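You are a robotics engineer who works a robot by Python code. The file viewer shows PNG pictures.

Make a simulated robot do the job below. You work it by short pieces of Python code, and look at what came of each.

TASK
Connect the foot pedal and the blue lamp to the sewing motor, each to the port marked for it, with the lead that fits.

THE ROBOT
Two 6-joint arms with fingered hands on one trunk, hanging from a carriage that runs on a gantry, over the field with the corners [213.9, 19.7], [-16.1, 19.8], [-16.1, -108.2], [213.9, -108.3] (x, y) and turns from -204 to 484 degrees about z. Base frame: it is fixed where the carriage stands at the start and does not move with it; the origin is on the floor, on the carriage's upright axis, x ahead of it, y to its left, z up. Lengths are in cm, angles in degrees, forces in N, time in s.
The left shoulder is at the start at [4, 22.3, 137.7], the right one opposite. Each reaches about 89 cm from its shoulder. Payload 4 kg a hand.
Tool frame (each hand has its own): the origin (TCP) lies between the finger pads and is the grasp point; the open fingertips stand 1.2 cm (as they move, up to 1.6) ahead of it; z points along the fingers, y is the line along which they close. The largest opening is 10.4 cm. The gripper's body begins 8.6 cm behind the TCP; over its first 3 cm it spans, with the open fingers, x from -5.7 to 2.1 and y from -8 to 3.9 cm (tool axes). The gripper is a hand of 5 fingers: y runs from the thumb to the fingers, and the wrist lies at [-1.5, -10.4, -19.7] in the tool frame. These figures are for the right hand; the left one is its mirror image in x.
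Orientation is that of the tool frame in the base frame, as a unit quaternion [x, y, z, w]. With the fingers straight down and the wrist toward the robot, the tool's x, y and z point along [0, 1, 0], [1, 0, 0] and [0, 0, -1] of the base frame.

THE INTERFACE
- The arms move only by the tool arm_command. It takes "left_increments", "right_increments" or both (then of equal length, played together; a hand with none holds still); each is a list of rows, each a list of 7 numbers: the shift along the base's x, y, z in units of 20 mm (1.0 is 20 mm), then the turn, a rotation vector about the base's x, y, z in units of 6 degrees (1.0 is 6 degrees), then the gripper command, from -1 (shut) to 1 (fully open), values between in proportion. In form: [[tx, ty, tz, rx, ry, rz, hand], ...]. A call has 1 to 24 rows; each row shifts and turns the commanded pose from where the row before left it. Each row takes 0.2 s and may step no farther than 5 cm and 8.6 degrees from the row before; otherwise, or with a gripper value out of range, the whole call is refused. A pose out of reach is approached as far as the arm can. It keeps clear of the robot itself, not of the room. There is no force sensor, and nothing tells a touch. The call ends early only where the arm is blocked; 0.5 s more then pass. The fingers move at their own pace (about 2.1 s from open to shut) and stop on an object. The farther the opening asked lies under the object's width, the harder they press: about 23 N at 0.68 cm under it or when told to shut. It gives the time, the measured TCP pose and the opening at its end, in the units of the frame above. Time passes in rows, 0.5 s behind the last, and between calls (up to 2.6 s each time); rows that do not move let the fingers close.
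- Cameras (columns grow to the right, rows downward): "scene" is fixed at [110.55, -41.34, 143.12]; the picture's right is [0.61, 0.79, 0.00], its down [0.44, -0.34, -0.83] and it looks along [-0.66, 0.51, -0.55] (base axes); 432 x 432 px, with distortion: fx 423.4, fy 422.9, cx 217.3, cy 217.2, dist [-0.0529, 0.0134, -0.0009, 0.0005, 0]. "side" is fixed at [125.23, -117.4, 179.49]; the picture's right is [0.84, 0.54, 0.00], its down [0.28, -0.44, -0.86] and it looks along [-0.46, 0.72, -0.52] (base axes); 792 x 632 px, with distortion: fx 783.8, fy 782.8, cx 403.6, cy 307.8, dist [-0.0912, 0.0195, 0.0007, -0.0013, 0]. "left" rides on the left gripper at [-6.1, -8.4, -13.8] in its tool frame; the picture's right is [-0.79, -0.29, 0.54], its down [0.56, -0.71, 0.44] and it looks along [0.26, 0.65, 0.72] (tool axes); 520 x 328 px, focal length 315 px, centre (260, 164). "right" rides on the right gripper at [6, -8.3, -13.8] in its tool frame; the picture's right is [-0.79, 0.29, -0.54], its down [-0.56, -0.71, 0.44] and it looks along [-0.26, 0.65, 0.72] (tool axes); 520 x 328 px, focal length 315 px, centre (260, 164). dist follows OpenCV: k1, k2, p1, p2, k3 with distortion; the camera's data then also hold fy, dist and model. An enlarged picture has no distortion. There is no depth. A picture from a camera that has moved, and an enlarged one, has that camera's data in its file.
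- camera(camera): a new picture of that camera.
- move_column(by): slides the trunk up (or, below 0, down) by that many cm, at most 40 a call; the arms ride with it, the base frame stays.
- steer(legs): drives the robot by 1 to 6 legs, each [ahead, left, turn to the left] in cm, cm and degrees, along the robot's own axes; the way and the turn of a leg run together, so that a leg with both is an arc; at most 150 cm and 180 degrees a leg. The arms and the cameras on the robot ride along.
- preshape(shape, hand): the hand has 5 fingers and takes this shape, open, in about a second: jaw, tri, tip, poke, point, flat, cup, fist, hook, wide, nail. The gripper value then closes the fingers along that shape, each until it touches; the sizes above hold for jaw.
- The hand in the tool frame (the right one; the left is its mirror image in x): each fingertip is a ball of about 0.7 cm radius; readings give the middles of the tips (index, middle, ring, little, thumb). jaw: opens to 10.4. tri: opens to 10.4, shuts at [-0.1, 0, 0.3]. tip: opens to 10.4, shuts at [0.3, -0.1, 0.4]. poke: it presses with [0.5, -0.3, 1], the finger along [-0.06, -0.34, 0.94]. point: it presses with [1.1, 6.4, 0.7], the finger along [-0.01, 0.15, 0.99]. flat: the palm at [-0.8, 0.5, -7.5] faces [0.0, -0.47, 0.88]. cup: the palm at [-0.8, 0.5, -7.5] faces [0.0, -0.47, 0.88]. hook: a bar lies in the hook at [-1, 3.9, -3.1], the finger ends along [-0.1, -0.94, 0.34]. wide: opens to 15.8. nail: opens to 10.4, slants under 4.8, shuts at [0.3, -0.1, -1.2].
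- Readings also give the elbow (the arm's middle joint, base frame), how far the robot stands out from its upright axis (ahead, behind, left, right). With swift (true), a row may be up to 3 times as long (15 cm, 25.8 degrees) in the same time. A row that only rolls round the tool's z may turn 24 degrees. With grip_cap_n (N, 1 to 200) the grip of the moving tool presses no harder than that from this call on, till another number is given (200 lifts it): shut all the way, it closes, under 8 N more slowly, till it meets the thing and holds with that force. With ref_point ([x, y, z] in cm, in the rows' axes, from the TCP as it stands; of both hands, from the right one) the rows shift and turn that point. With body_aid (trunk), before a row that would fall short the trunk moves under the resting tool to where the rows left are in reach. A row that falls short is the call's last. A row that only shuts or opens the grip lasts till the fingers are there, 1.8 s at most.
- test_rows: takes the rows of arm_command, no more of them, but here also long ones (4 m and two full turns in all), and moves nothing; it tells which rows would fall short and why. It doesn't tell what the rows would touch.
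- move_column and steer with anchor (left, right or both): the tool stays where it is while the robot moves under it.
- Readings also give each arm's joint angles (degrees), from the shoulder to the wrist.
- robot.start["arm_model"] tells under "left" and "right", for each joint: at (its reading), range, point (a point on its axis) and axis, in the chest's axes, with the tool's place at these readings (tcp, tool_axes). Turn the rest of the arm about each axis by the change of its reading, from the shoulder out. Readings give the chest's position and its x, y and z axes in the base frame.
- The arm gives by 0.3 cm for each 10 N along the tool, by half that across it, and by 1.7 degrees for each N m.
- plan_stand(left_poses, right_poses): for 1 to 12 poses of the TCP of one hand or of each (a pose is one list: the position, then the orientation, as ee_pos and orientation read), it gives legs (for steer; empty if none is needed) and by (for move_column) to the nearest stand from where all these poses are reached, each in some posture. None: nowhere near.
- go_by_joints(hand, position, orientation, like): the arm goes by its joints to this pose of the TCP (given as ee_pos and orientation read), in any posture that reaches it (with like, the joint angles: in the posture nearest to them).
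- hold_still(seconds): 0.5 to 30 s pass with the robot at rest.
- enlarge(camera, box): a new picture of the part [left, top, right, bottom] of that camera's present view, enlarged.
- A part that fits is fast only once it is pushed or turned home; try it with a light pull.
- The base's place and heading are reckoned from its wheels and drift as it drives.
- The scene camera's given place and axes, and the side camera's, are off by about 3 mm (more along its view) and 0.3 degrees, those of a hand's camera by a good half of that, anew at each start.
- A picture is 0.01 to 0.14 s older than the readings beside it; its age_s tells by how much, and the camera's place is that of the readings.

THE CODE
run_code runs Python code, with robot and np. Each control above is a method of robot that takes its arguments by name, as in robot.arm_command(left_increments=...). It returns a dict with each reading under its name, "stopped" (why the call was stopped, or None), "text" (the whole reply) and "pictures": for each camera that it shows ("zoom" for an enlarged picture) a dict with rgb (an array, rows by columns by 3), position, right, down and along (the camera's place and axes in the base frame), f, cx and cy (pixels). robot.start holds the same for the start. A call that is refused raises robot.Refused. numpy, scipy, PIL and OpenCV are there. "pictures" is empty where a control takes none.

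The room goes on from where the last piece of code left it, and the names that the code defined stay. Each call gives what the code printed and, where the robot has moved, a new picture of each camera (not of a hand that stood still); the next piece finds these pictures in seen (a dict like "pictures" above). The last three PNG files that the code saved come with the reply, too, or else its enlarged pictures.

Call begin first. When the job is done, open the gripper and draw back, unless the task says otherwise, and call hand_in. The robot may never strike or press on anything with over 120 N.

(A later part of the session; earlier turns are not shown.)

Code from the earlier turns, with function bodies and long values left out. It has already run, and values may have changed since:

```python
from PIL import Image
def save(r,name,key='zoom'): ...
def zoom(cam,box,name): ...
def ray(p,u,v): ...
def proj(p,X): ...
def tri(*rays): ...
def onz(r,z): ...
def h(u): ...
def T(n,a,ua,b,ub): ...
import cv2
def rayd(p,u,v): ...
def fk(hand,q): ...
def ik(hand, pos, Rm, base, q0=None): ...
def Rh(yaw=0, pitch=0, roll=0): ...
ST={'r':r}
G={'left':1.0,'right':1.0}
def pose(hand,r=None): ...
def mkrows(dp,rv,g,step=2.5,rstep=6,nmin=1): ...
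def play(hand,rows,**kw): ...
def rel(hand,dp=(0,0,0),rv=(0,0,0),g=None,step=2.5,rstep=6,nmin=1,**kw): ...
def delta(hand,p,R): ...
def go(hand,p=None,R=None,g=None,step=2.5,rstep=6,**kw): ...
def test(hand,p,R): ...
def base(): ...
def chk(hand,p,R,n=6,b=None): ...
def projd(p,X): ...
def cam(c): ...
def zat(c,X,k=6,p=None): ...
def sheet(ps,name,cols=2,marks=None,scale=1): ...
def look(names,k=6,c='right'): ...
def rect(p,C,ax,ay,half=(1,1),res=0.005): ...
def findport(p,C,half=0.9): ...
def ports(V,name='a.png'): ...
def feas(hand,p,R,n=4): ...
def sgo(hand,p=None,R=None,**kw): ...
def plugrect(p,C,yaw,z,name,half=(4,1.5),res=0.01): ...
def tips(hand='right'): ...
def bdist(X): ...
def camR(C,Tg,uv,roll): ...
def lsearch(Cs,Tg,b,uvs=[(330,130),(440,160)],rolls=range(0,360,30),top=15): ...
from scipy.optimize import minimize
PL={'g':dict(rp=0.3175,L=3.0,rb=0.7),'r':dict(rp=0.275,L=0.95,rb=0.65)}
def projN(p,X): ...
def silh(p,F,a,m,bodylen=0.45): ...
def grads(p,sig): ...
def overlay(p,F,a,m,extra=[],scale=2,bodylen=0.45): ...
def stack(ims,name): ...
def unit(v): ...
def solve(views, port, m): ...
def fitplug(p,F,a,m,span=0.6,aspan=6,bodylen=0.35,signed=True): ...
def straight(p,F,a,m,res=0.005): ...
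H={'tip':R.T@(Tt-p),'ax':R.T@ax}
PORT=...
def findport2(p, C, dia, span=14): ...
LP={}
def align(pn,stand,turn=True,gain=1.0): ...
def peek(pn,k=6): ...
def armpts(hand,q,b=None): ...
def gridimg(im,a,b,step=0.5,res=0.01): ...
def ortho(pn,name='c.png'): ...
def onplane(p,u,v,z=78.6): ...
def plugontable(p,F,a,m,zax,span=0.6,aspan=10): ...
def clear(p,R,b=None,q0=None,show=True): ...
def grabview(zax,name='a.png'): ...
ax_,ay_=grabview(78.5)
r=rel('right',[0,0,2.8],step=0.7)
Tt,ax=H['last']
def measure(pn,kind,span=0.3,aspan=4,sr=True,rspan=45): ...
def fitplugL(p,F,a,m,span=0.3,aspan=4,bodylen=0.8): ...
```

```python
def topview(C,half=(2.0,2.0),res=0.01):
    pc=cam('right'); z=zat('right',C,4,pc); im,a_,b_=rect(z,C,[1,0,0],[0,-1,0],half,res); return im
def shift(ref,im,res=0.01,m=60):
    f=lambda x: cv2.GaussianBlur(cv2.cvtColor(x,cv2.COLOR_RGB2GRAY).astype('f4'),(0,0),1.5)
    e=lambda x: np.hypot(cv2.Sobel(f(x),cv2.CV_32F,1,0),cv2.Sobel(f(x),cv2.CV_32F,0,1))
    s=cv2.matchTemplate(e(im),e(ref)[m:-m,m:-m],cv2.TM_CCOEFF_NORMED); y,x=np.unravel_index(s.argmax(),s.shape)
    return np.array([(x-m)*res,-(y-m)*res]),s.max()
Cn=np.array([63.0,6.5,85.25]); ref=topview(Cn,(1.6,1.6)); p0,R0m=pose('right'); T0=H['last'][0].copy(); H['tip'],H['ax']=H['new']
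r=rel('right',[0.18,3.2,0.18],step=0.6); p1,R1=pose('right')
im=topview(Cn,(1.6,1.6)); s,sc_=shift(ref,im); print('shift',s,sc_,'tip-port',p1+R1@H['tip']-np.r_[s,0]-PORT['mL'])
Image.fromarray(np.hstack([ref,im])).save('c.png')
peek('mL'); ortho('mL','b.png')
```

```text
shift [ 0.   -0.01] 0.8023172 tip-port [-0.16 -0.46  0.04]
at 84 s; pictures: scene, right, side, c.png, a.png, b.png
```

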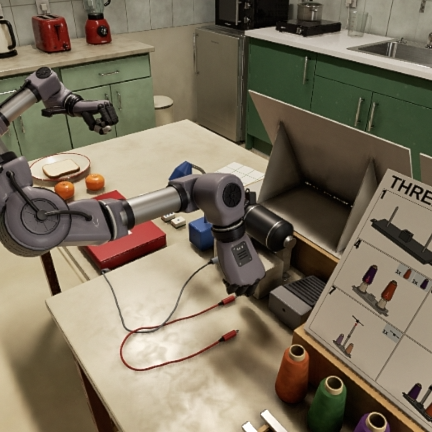

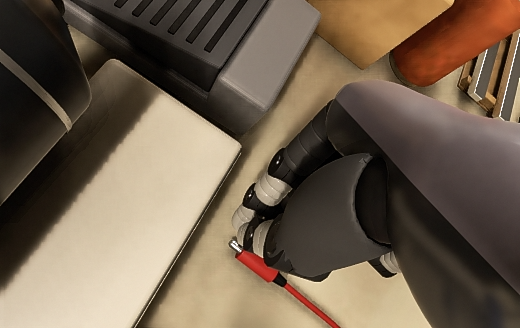

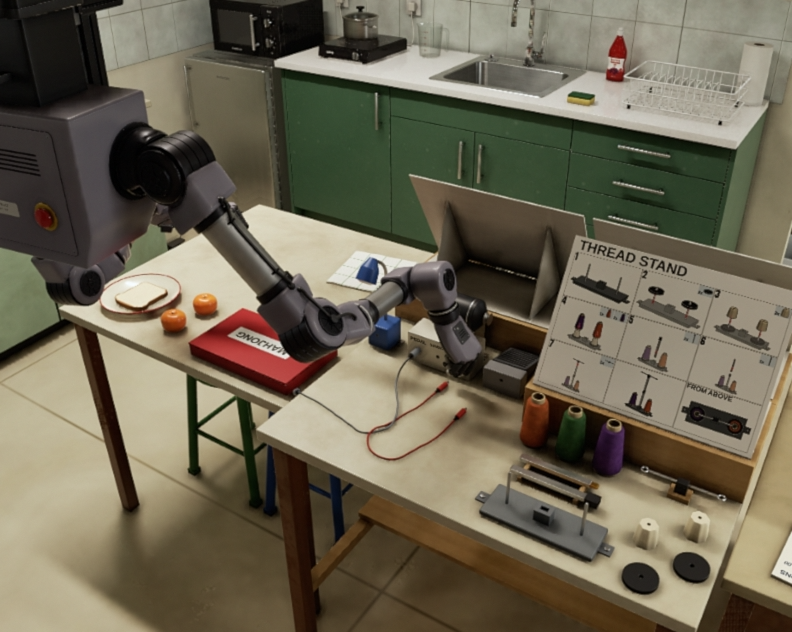

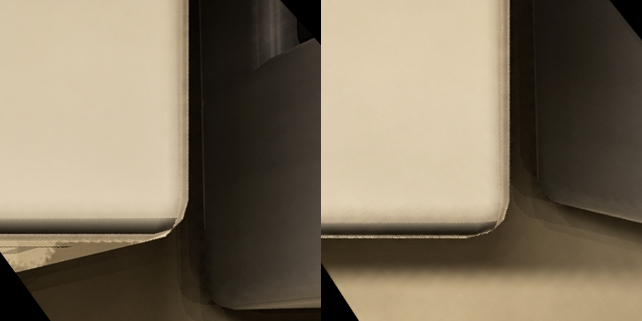

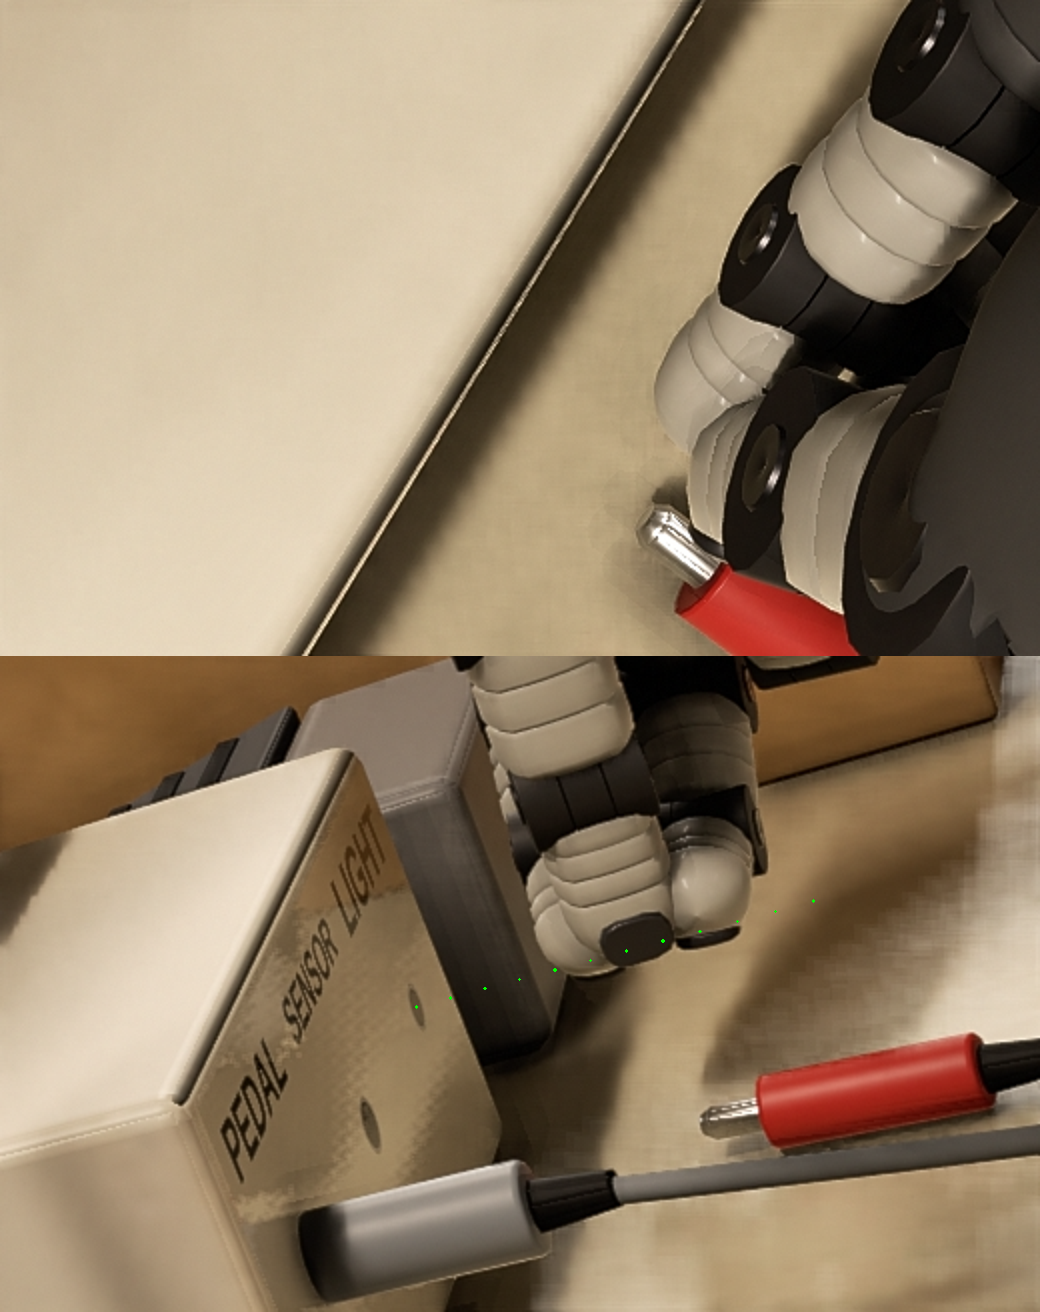

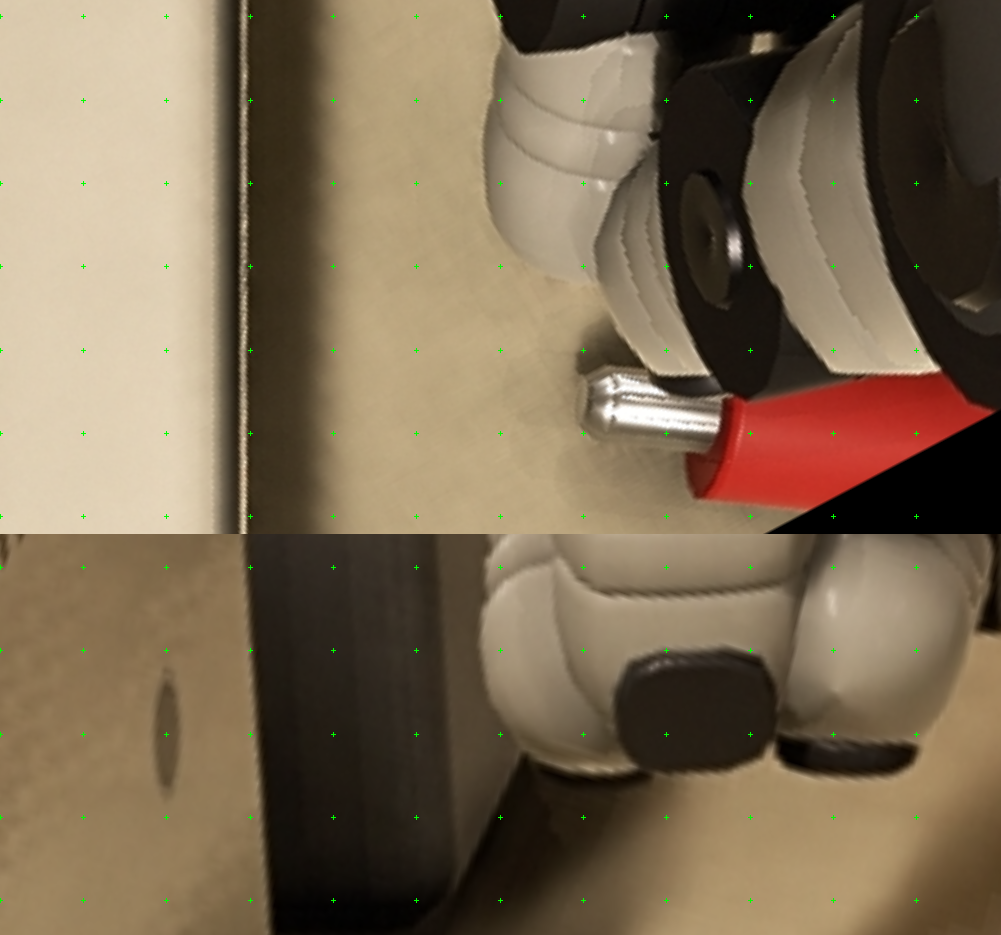

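```python
sgo('right',[61,-4,85],Rh(0,4,12),step=1.2,rstep=3)
r=rel('right',g=0.0); ST['r']=robot.preshape(shape='nail',hand='right'); G['right']=1.0
ims=[]
for g in [-0.2,-0.5,-0.75,-1]:
    r=rel('right',g=g,nmin=4); print(g,r['right_gripper_width'],r['right_fingertips'][0],r['right_fingertips'][4],r['right_fingertips'][1])
    p,R=pose('right'); ims.append(zat('side',p,6))
sheet(ims,'a.png')
```

```text
right at [61.21, -3.84, 84.9] err [-0.21 -0.16  0.1 ] [-0.24 -0.01 -0.07] w 0.0
-0.2 4.01 [0.88, 2.75, -1.22] [-0.03, -2.76, -1.32] [-1.02, -0.27, -4.86]
-0.5 2.49 [0.79, 1.86, -1.2] [-0.01, -2.03, -1.28] [-1.0, -0.42, -4.73]
-0.75 1.23 [0.73, 1.27, -1.18] [-0.01, -1.44, -1.34] [-1.0, -0.42, -4.73]
-1 0.01 [0.68, 0.1, -1.28] [-0.2, -0.47, -1.43] [-1.03, -0.26, -5.55]
at 96 s; pictures: scene, right, side, a.png
```

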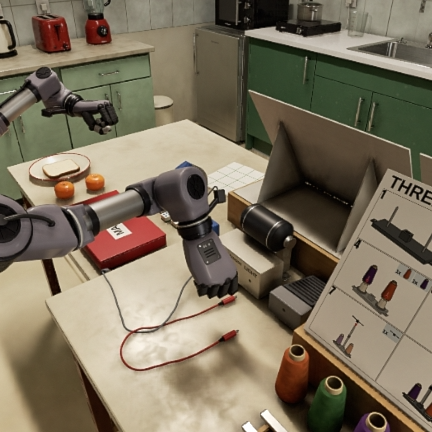

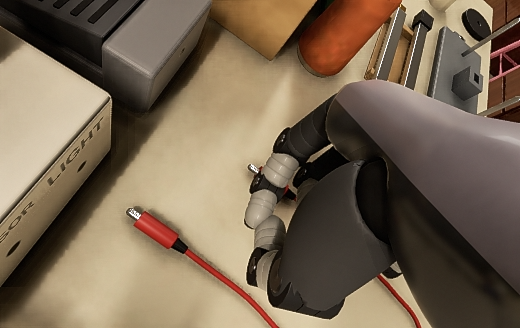

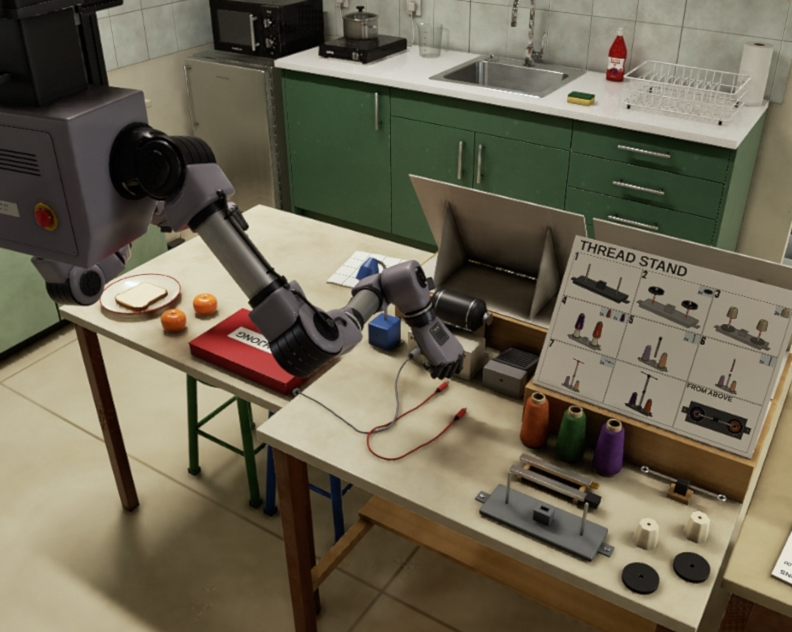

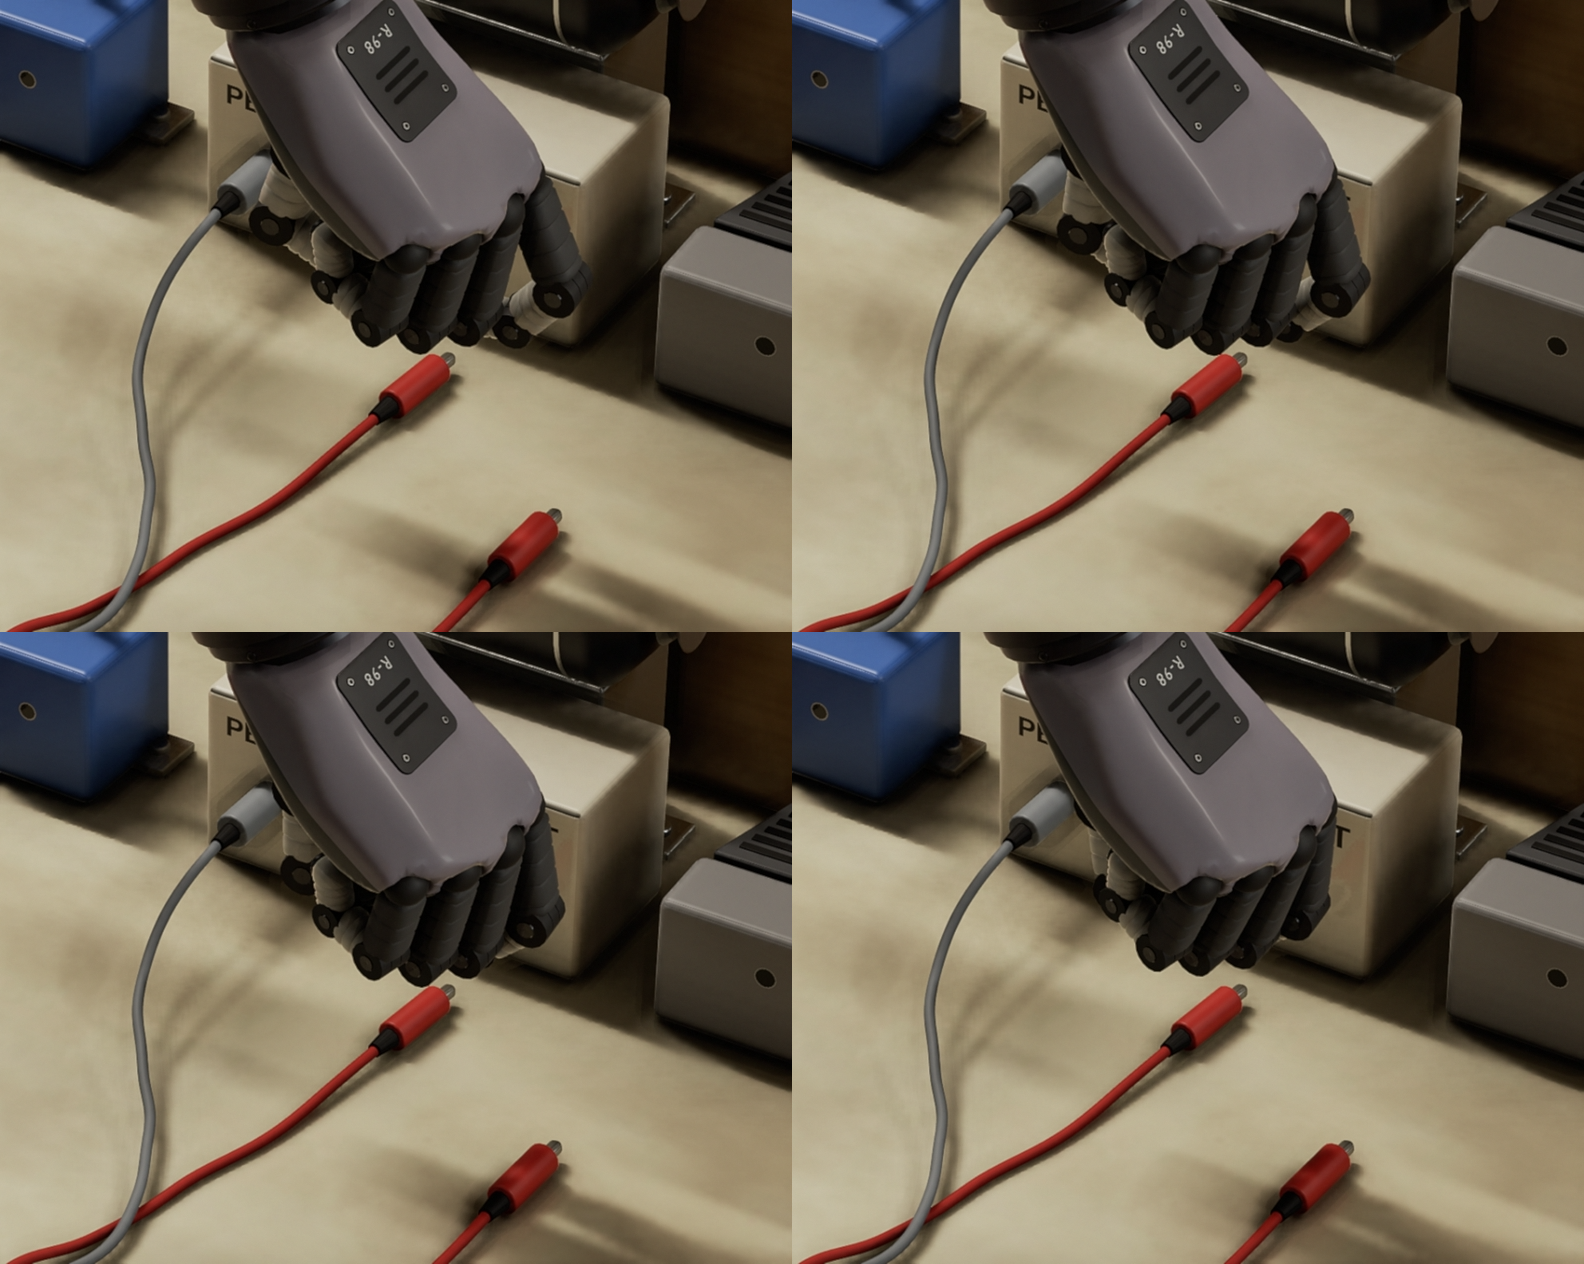

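```python
pc=cam('right')
def locate(pc,f_,b_,kind,name='a.png'):
    zax=78.0+PL[kind]['rb']
    F=onplane(pc,*f_,zax); B=onplane(pc,*b_,zax); z=zat('right',(F+B)/2,6 if kind=='r' else 4,pc)
    A,d=plugontable(z,F,unit(F-B),PL[kind],zax)
    im,a_,b2=rect(z,A-d*1.0,d,[d[1],-d[0],0],(3,1.2),0.006); gridimg(im,a_,b2,res=0.006).save(name); return A,d
A,d=locate(pc,(140,218),(174,241),'r')
gp=A-2.0*d
for yaw,pit,rl in [(-5,0,0),(5,0,0),(0,0,10),(0,4,12),(5,4,12)]: clear([gp[0],gp[1],77.6 if rl==0 else 79.3],Rh(yaw,pit,rl))
for yaw,pit,rl in [(-5,0,0),(-15,0,0),(0,0,0)]: clear([gp[0]+1,gp[1]-6,77.6],Rh(yaw,pit,rl))
```

```text
front [60.26  1.56 78.6 ] heading 85.4 mono z 76.88
[  2.  23.   0.  73. -13. -84. 103.] e 0.00 m 31 lamp 0.0 w3 other 2.2 cam 1 wfore [44.6 -2.  93.7]
[ -1.  24.   0.  77. -13. -78.  97.] e 0.00 m 37 lamp 1.5 w3 other 3.6 knuck 0 wfore [44.9 -4.  93.6]
[ -1.  30.   0.  81.   4. -84.  98.] e 0.00 m 31 lamp 2.2 w3 other 3.6 cam 1 wfore [47.7 -2.8 97.7]
[ -4.  32.   0.  84.   7. -81. 101.] e 0.00 m 34 lamp 3.6 w3 other 4.4 knuck 0 wfore [48.4 -4.3 97.9]
[ -6.  33.   0.  85.   8. -78.  98.] e 0.00 m 37 lamp 4.1 w3 other 4.2 knuck 0 wfore [48.7 -4.9 97.9]
[-10.  27.   0.  85.  -9. -85. 108.] e 0.00 m 30 lamp 5.2 w3 other 6.5 cam 0 wfore [45.7 -8.5 93.7]
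[ -6.  26.   0.  82.  -7. -91. 114.] e 0.00 m 24 lamp 3.5 w3 other 5.8 cam 0 wfore [45.6 -6.4 93.9]
[-12.  28.   0.  86.  -9. -82. 105.] e 0.00 m 33 lamp 6.2 w3 other 7.0 cam 0 wfore [45.8 -9.5 93.7]
at 98 s; pictures: a.png
```

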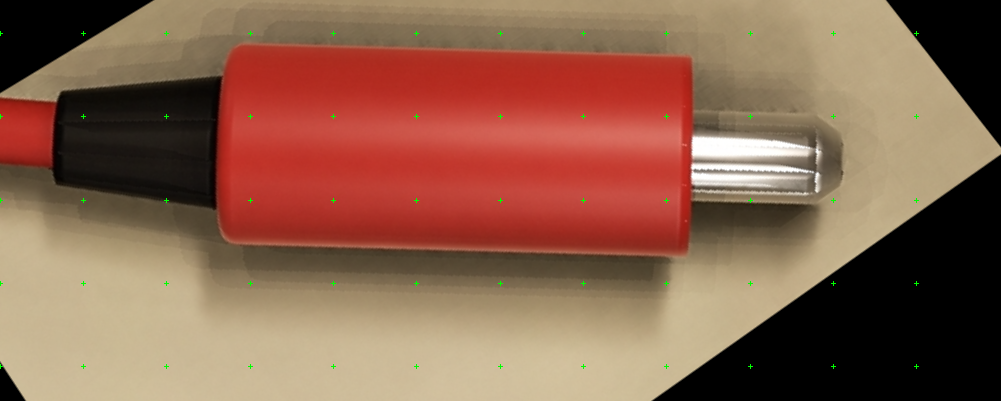

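```python
Fr=np.array([60.0,1.7,78.6]); d=np.array([np.cos(np.radians(83.7)),np.sin(np.radians(83.7)),0])
Rg=Rh(6,2,0); gp=Fr-1.75*d-0.37*Rg[:,0]; print(gp)
for z in (77.6,79.5): clear([gp[0],gp[1],z],Rg)
r=rel('right',g=-0.5,nmin=3)
sgo('right',[gp[0],gp[1]-4,81],Rg,step=1.2,rstep=3)
sgo('right',[gp[0],gp[1]-1.5,79.5],Rg,step=0.8)
sgo('right',[gp[0],gp[1],78.4],Rg,step=0.5)
ax_,ay_=grabview(78.6)
pl=cam('left'); sheet([zat('left',Fr+[0,-2,1],6,pl),zat('left',[42,0,96],3,pl)],'b.png')
```

```text
[59.85 -0.41 78.59]
[ -3.  25.   0.  78. -13. -76.  98.] e 0.00 m 39 lamp 2.1 w3 other 3.8 knuck 0 wfore [44.8 -4.9 93.5]
[ -4.  26.   0.  83. -11. -80.  97.] e 0.00 m 35 lamp 1.5 w3 other 4.2 knuck 0 wfore [44.8 -4.8 95.4]
right at [59.75, -4.36, 81.14] err [ 0.1  -0.05 -0.14] [-0.11  0.1   0.16] w 2.47
right at [59.94, -2.21, 79.49] err [-0.09  0.3   0.01] [-0.11  0.1   0.16] w 2.47
right at [59.84, -0.23, 78.3] err [ 0.01 -0.18  0.1 ] [ 0.23 -0.21  0.16] w 2.47
tcp [59.84 -0.23 78.3 ] origin px 375.0 312.5 125 px/cm [[0.79, 1.9, -1.1], [-1.01, -0.39, -4.7], [-2.61, -0.7, -5.48], [-4.23, -1.04, -6.21], [0.07, -2.1, -1.32]]
at 107 s; pictures: scene, right, side, a.png, b.png
```

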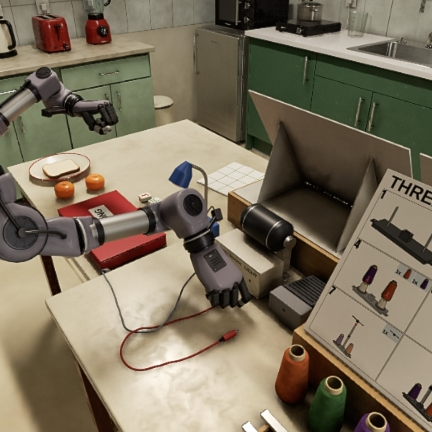

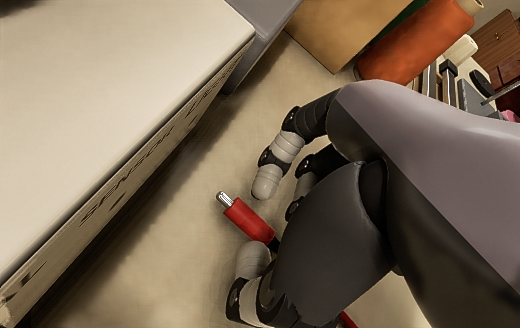

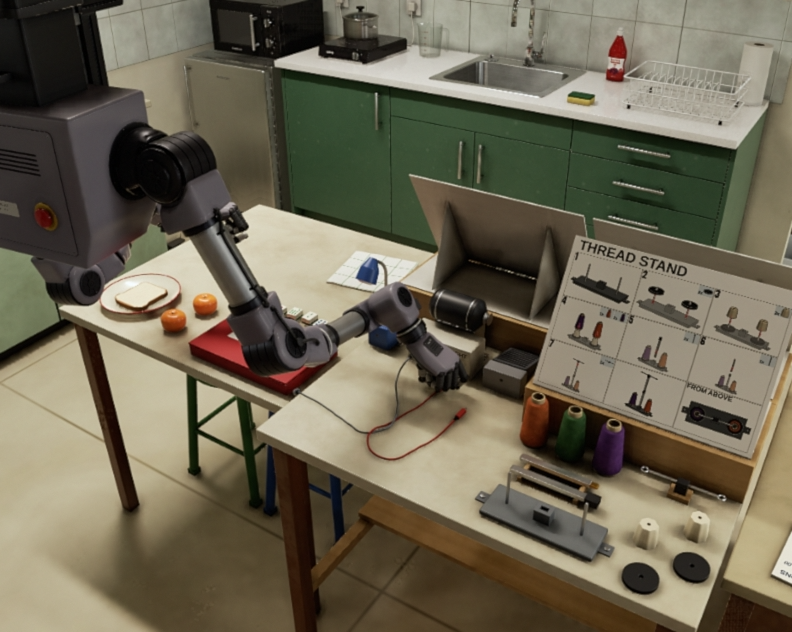

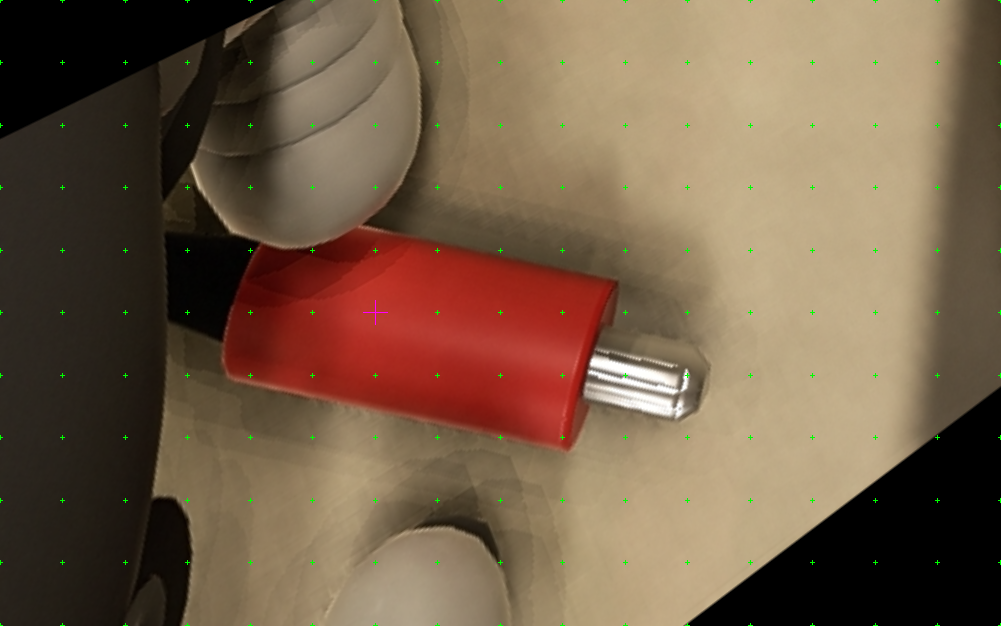

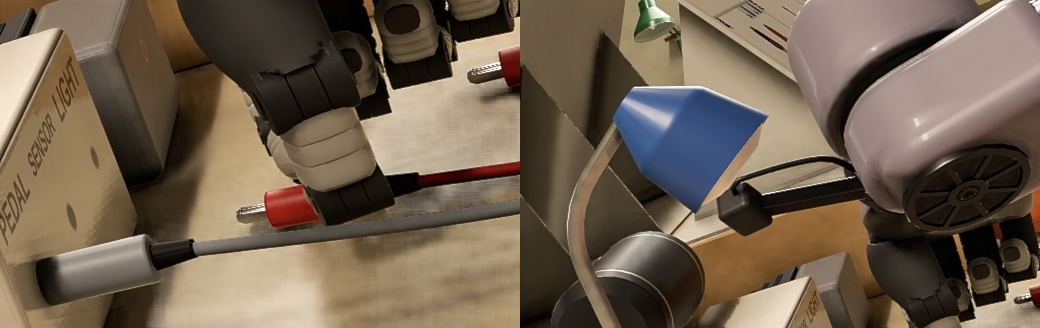

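```python
r=rel('right',-0.3*ax_+0.2*ay_+[0,0,-0.45],step=0.25); print(r['right_ee_pos'],r['right_fingertips'][0],r['right_fingertips'][4])
for i in range(3):
    r=rel('right',[0,0,-0.17]); print(r['right_ee_pos'],r['right_fingertips'][0],r['right_fingertips'][4],r['right_fingertips'][1])
ax_,ay_=grabview(78.6)
pl=cam('left'); sheet([zat('left',Fr+[0,-2,1],6,pl)],'b.png',scale=2)
```

```text
[59.98, -0.47, 77.86] [0.79, 1.9, -1.1] [0.07, -2.1, -1.32]
[60.1, -0.45, 77.72] [0.79, 1.9, -1.1] [0.07, -2.1, -1.32] [-1.01, -0.39, -4.7]
[59.99, -0.59, 77.62] [0.79, 1.9, -1.1] [0.07, -2.1, -1.32] [-1.01, -0.39, -4.7]
[60.03, -0.37, 77.46] [0.86, 1.93, -1.27] [0.07, -2.1, -1.32] [-1.01, -0.39, -4.7]
tcp [60.03 -0.37 77.46] origin px 375.0 312.5 125 px/cm [[0.86, 1.93, -1.27], [-1.01, -0.39, -4.7], [-2.61, -0.7, -5.48], [-4.23, -1.04, -6.21], [0.07, -2.1, -1.32]]
at 110 s; pictures: scene, right, side, a.png, b.png
```

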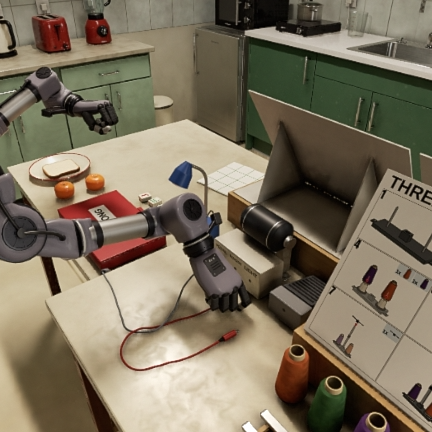

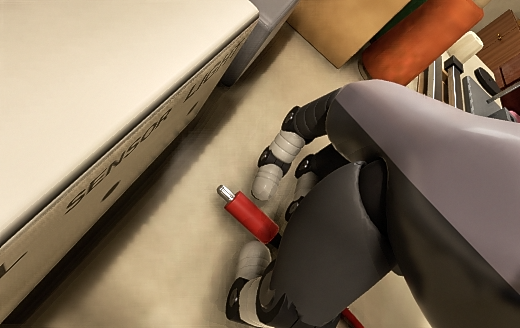

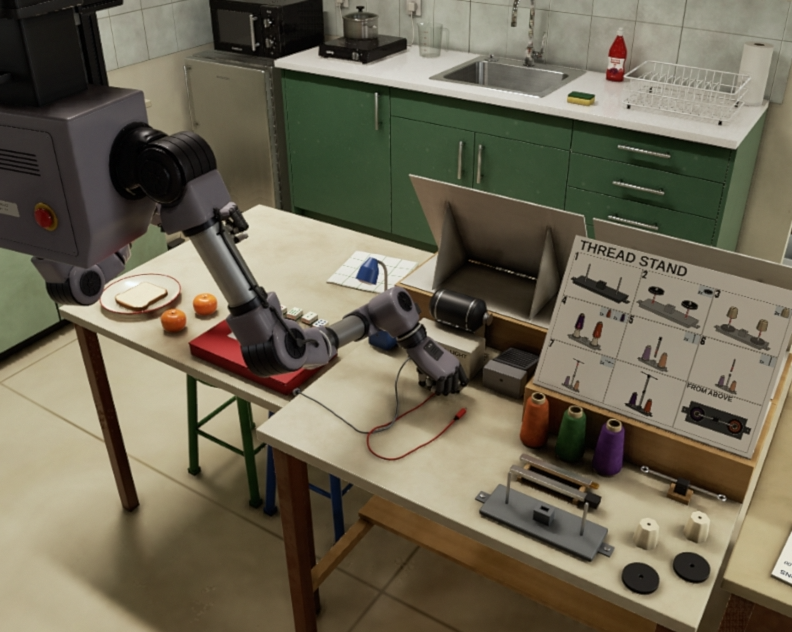

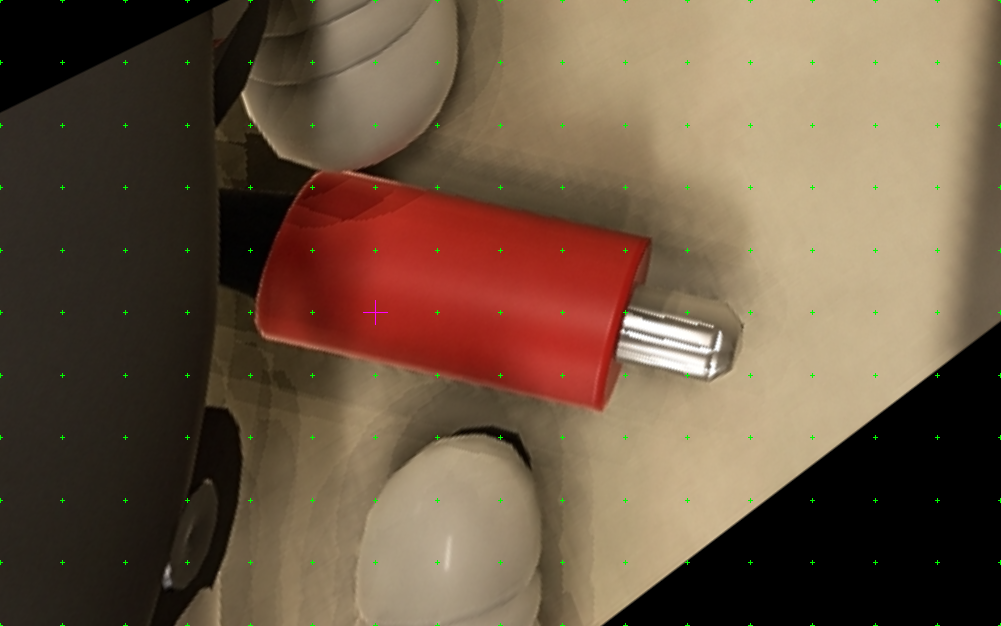

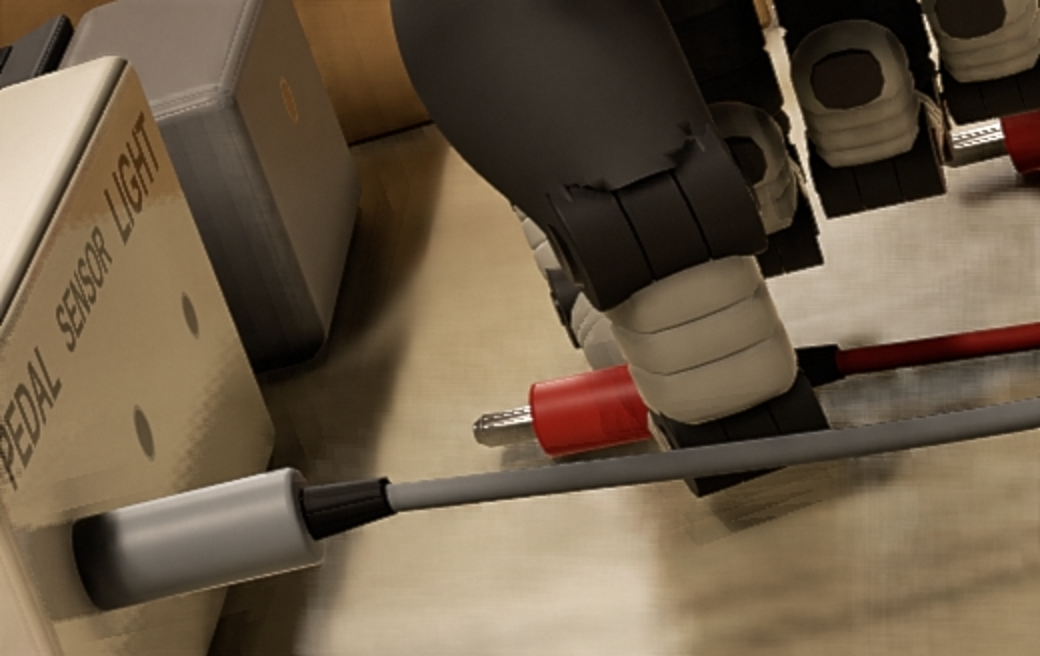

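```python
r=rel('right',[-0.1,0,-0.15]); print(r['right_ee_pos'],r['right_fingertips'][0],r['right_fingertips'][4])
r=rel('right',g=-1,nmin=4,grip_cap_n=8); print(r['right_ee_pos'],r['right_fingertips'][0],r['right_fingertips'][4],r['right_gripper_width'])
ax_,ay_=grabview(78.6)
pl=cam('left'); sheet([zat('left',Fr+[0,-2,1],6,pl)],'b.png',scale=2)
```

```text
[60.0, -0.45, 77.41] [0.86, 1.93, -1.27] [0.07, -2.1, -1.32]
[59.91, -0.56, 77.31] [0.72, 0.99, -1.31] [0.18, -1.43, -1.33] 1.15
tcp [59.91 -0.56 77.31] origin px 375.0 312.5 125 px/cm [[0.72, 0.99, -1.31], [-1.04, -0.34, -4.93], [-2.6, -0.72, -5.6], [-4.2, -0.89, -6.31], [0.18, -1.43, -1.33]]
at 111 s; pictures: scene, right, side, a.png, b.png
```

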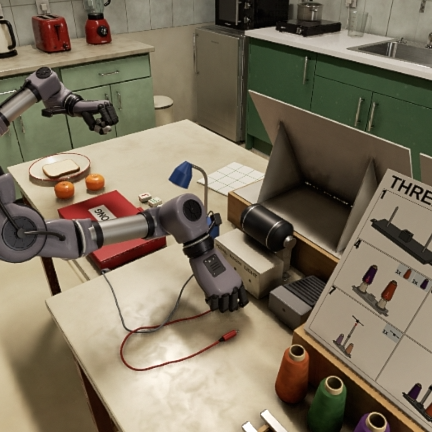

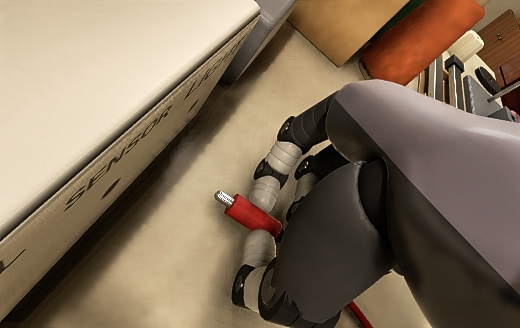

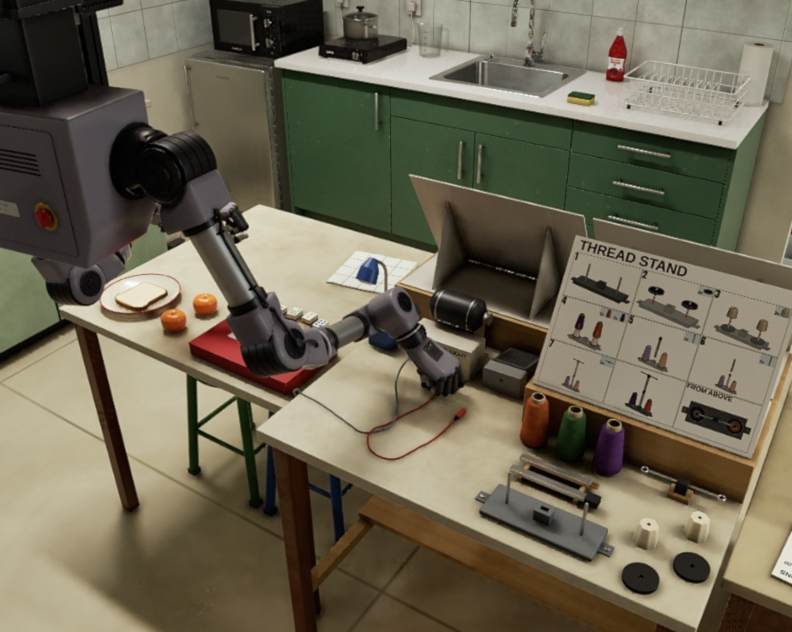

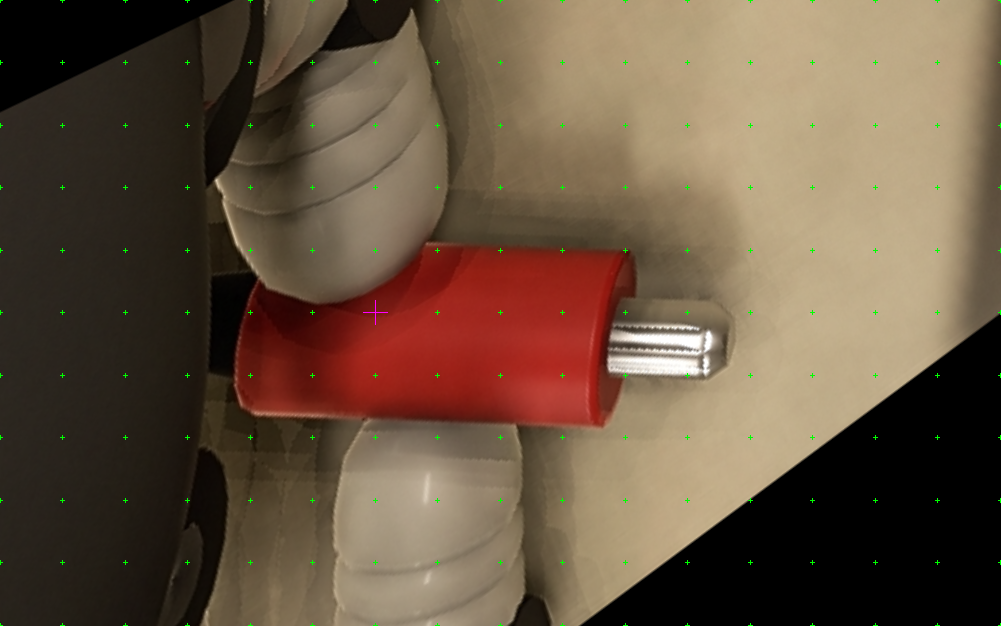

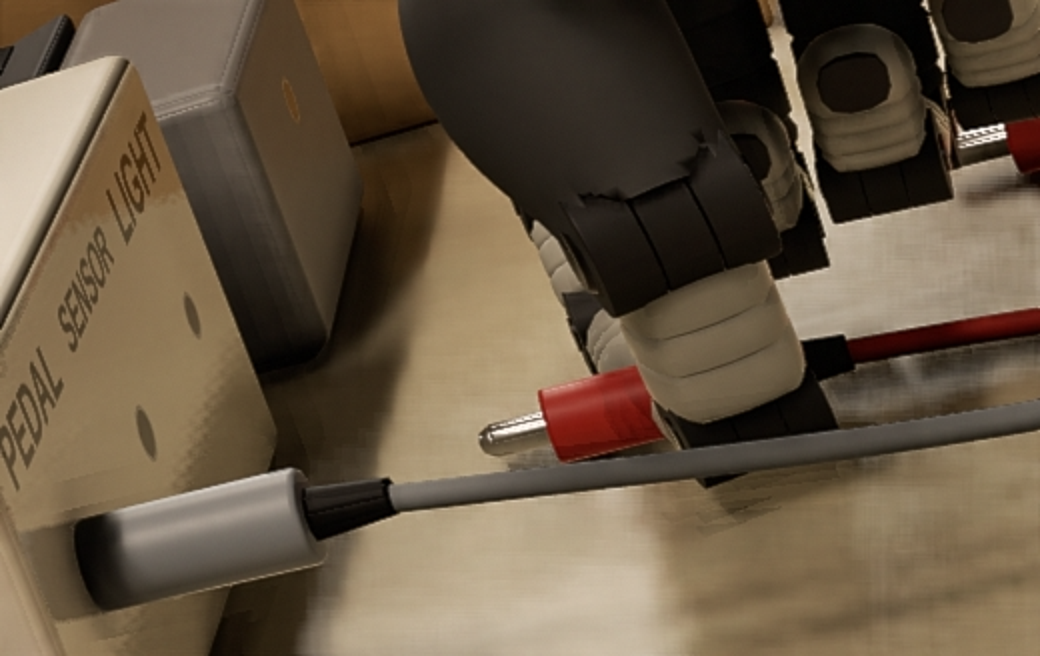

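```python
r=rel('right',g=-1,nmin=3,grip_cap_n=200); print(r['right_ee_pos'],r['right_fingertips'][0],r['right_fingertips'][4],r['right_gripper_width'])
r=rel('right',[0.3,-1.5,0.7],step=0.4); print(r['right_ee_pos'],r['right_fingertips'][0],r['right_fingertips'][4],r['right_gripper_width'])
def toolview(name,zt=-1.2):
    p,R=pose('right'); pc=cam('right'); z=zat('right',p+R@[1.2,0,zt],3,pc)
    im,a_,b_=rect(z,p+R@[1.0,0,zt],R[:,0],R[:,1],(3.5,1.6),0.007); im=gridimg(im,a_,b_,res=0.007); im.save(name); return im
i1=toolview('a.png')
ST['r']=r=robot.hold_still(seconds=4); print(r['right_fingertips'][0],r['right_fingertips'][4],r['right_gripper_width'])
i2=toolview('a.png'); stack([i1,i2],'a.png')
```

```text
[59.9, -0.57, 77.33] [0.71, 0.7, -1.34] [-0.17, -1.11, -1.5] 0.61
[60.16, -2.09, 77.9] [0.71, 0.7, -1.34] [-0.17, -1.11, -1.5] 0.56
[0.71, 0.79, -1.21] [0.01, -1.08, -1.41] 0.53
at 118 s; pictures: scene, right, side, a.png
```

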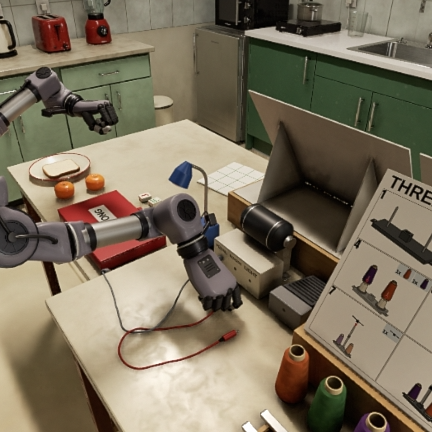

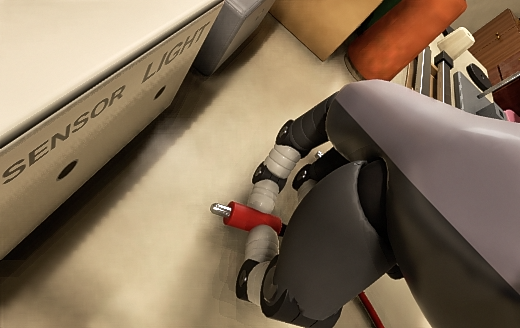

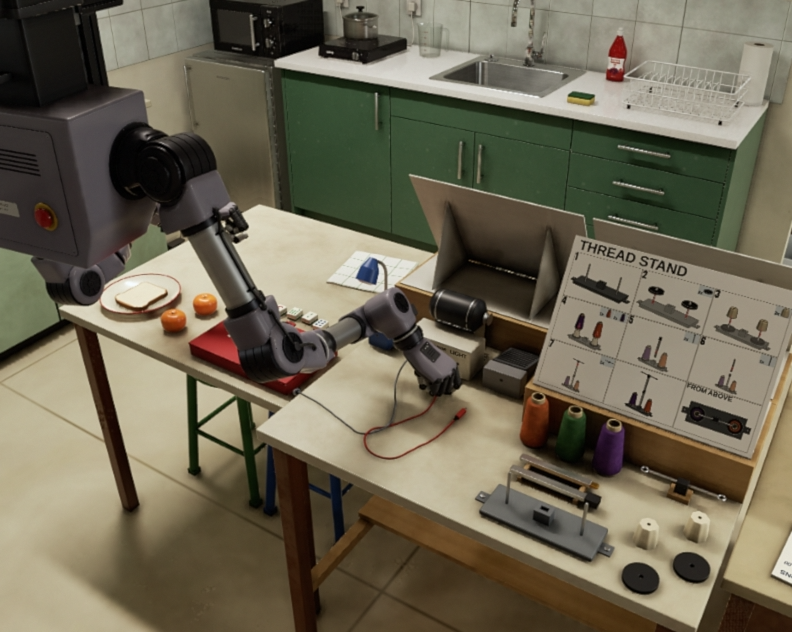

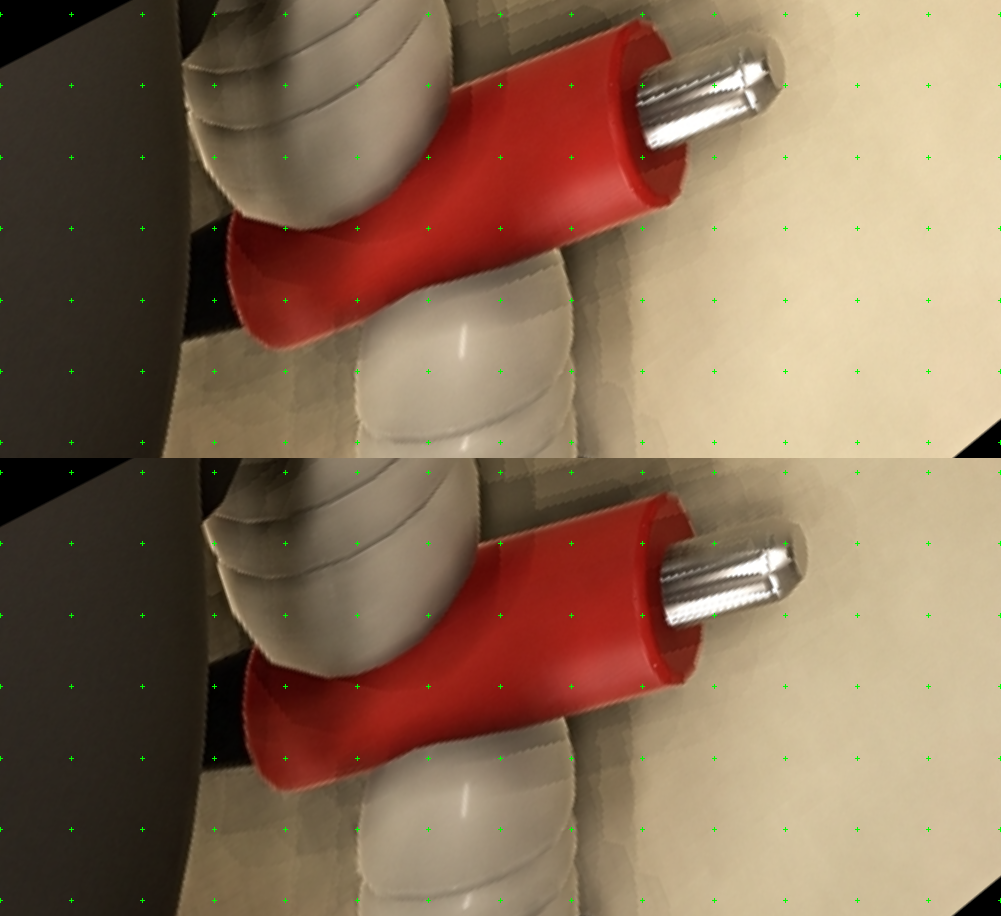

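```python
sgo('right',[60.8,-6.5,77.95],Rh(-6,2,0),step=1.0,rstep=3)
r=rel('right',[0,0,-0.45],step=0.25); print(r['right_ee_pos'])
r=rel('right',g=-0.5,nmin=3); print(r['right_gripper_width'])
r=rel('right',[0,0,5],step=1.0)
ST['r']=robot.preshape(shape='tri',hand='right'); G['right']=1
r=rel('right',g=-0.5,nmin=3); print(r['right_ee_pos'],r['right_fingertips'])
```

```text
right at [60.8, -6.38, 78.02] err [ 0.   -0.12 -0.07] [-0.11 -0.1  -0.16] w 0.53
[60.91, -6.5, 77.49]
2.67
[60.81, -6.44, 82.71] [[0.7, 2.02, 0.4], [-0.92, 1.99, 0.42], [-2.59, -0.71, -5.49], [-4.17, -1.0, -6.16], [-0.04, -2.07, 0.31]]
at 127 s; pictures: scene, right, side
```

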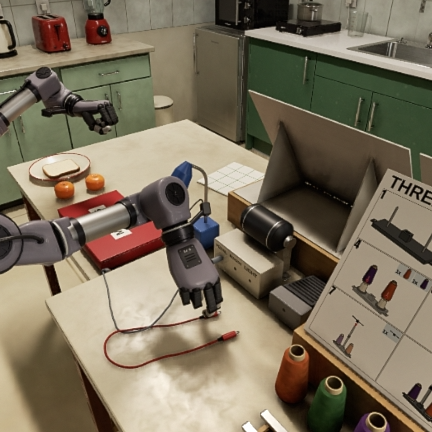

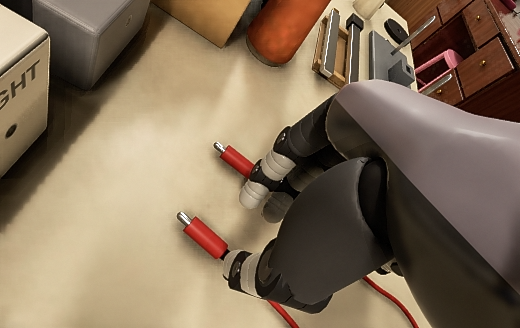

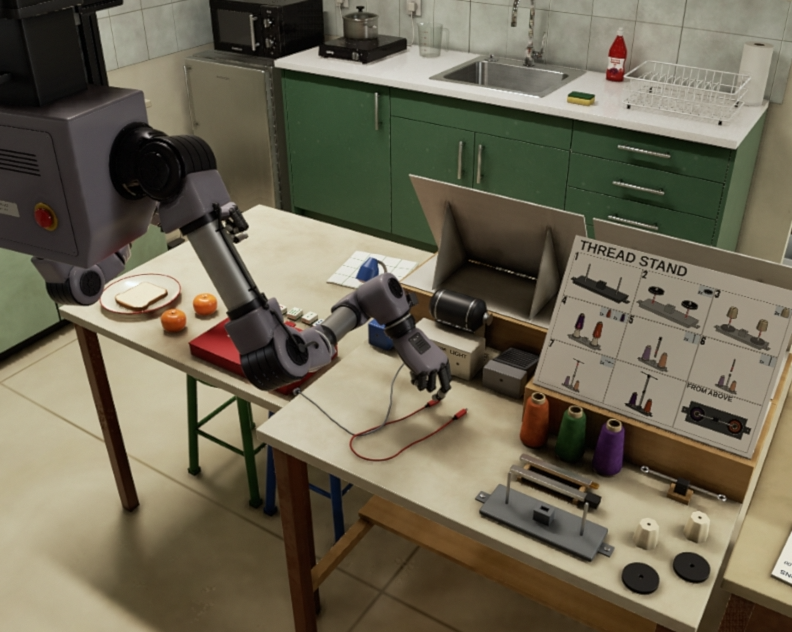

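```python
pc=cam('right')
A,d=locate(pc,(190,224),(221,250),'r')
gp=A-1.7*d; yaw=np.degrees(np.arctan2(d[1],d[0]))-90
for y_,pit,rl in [(yaw,2,-3),(yaw+5,2,-3),(yaw+8,2,-3)]: clear([gp[0],gp[1],78.9],Rh(y_,pit,rl))
```

```text
front [61.47 -3.94 78.6 ] heading 70.1 mono z 77.92
[ -3.  25.   0.  81. -12. -95. 118.] e 0.00 m 20 lamp 1.5 w3 other 5.6 cam 1 wfore [44.4 -4.9 94.3]
[ -5.  25.   0.  83. -12. -92. 115.] e 0.00 m 23 lamp 2.4 w3 other 6.3 cam 1 wfore [44.4 -6.  94.2]
[ -7.  25.   0.  84. -13. -90. 113.] e 0.00 m 25 lamp 3.0 w3 other 6.7 cam 0 wfore [44.4 -6.6 94.2]
at 127 s; pictures: a.png
```

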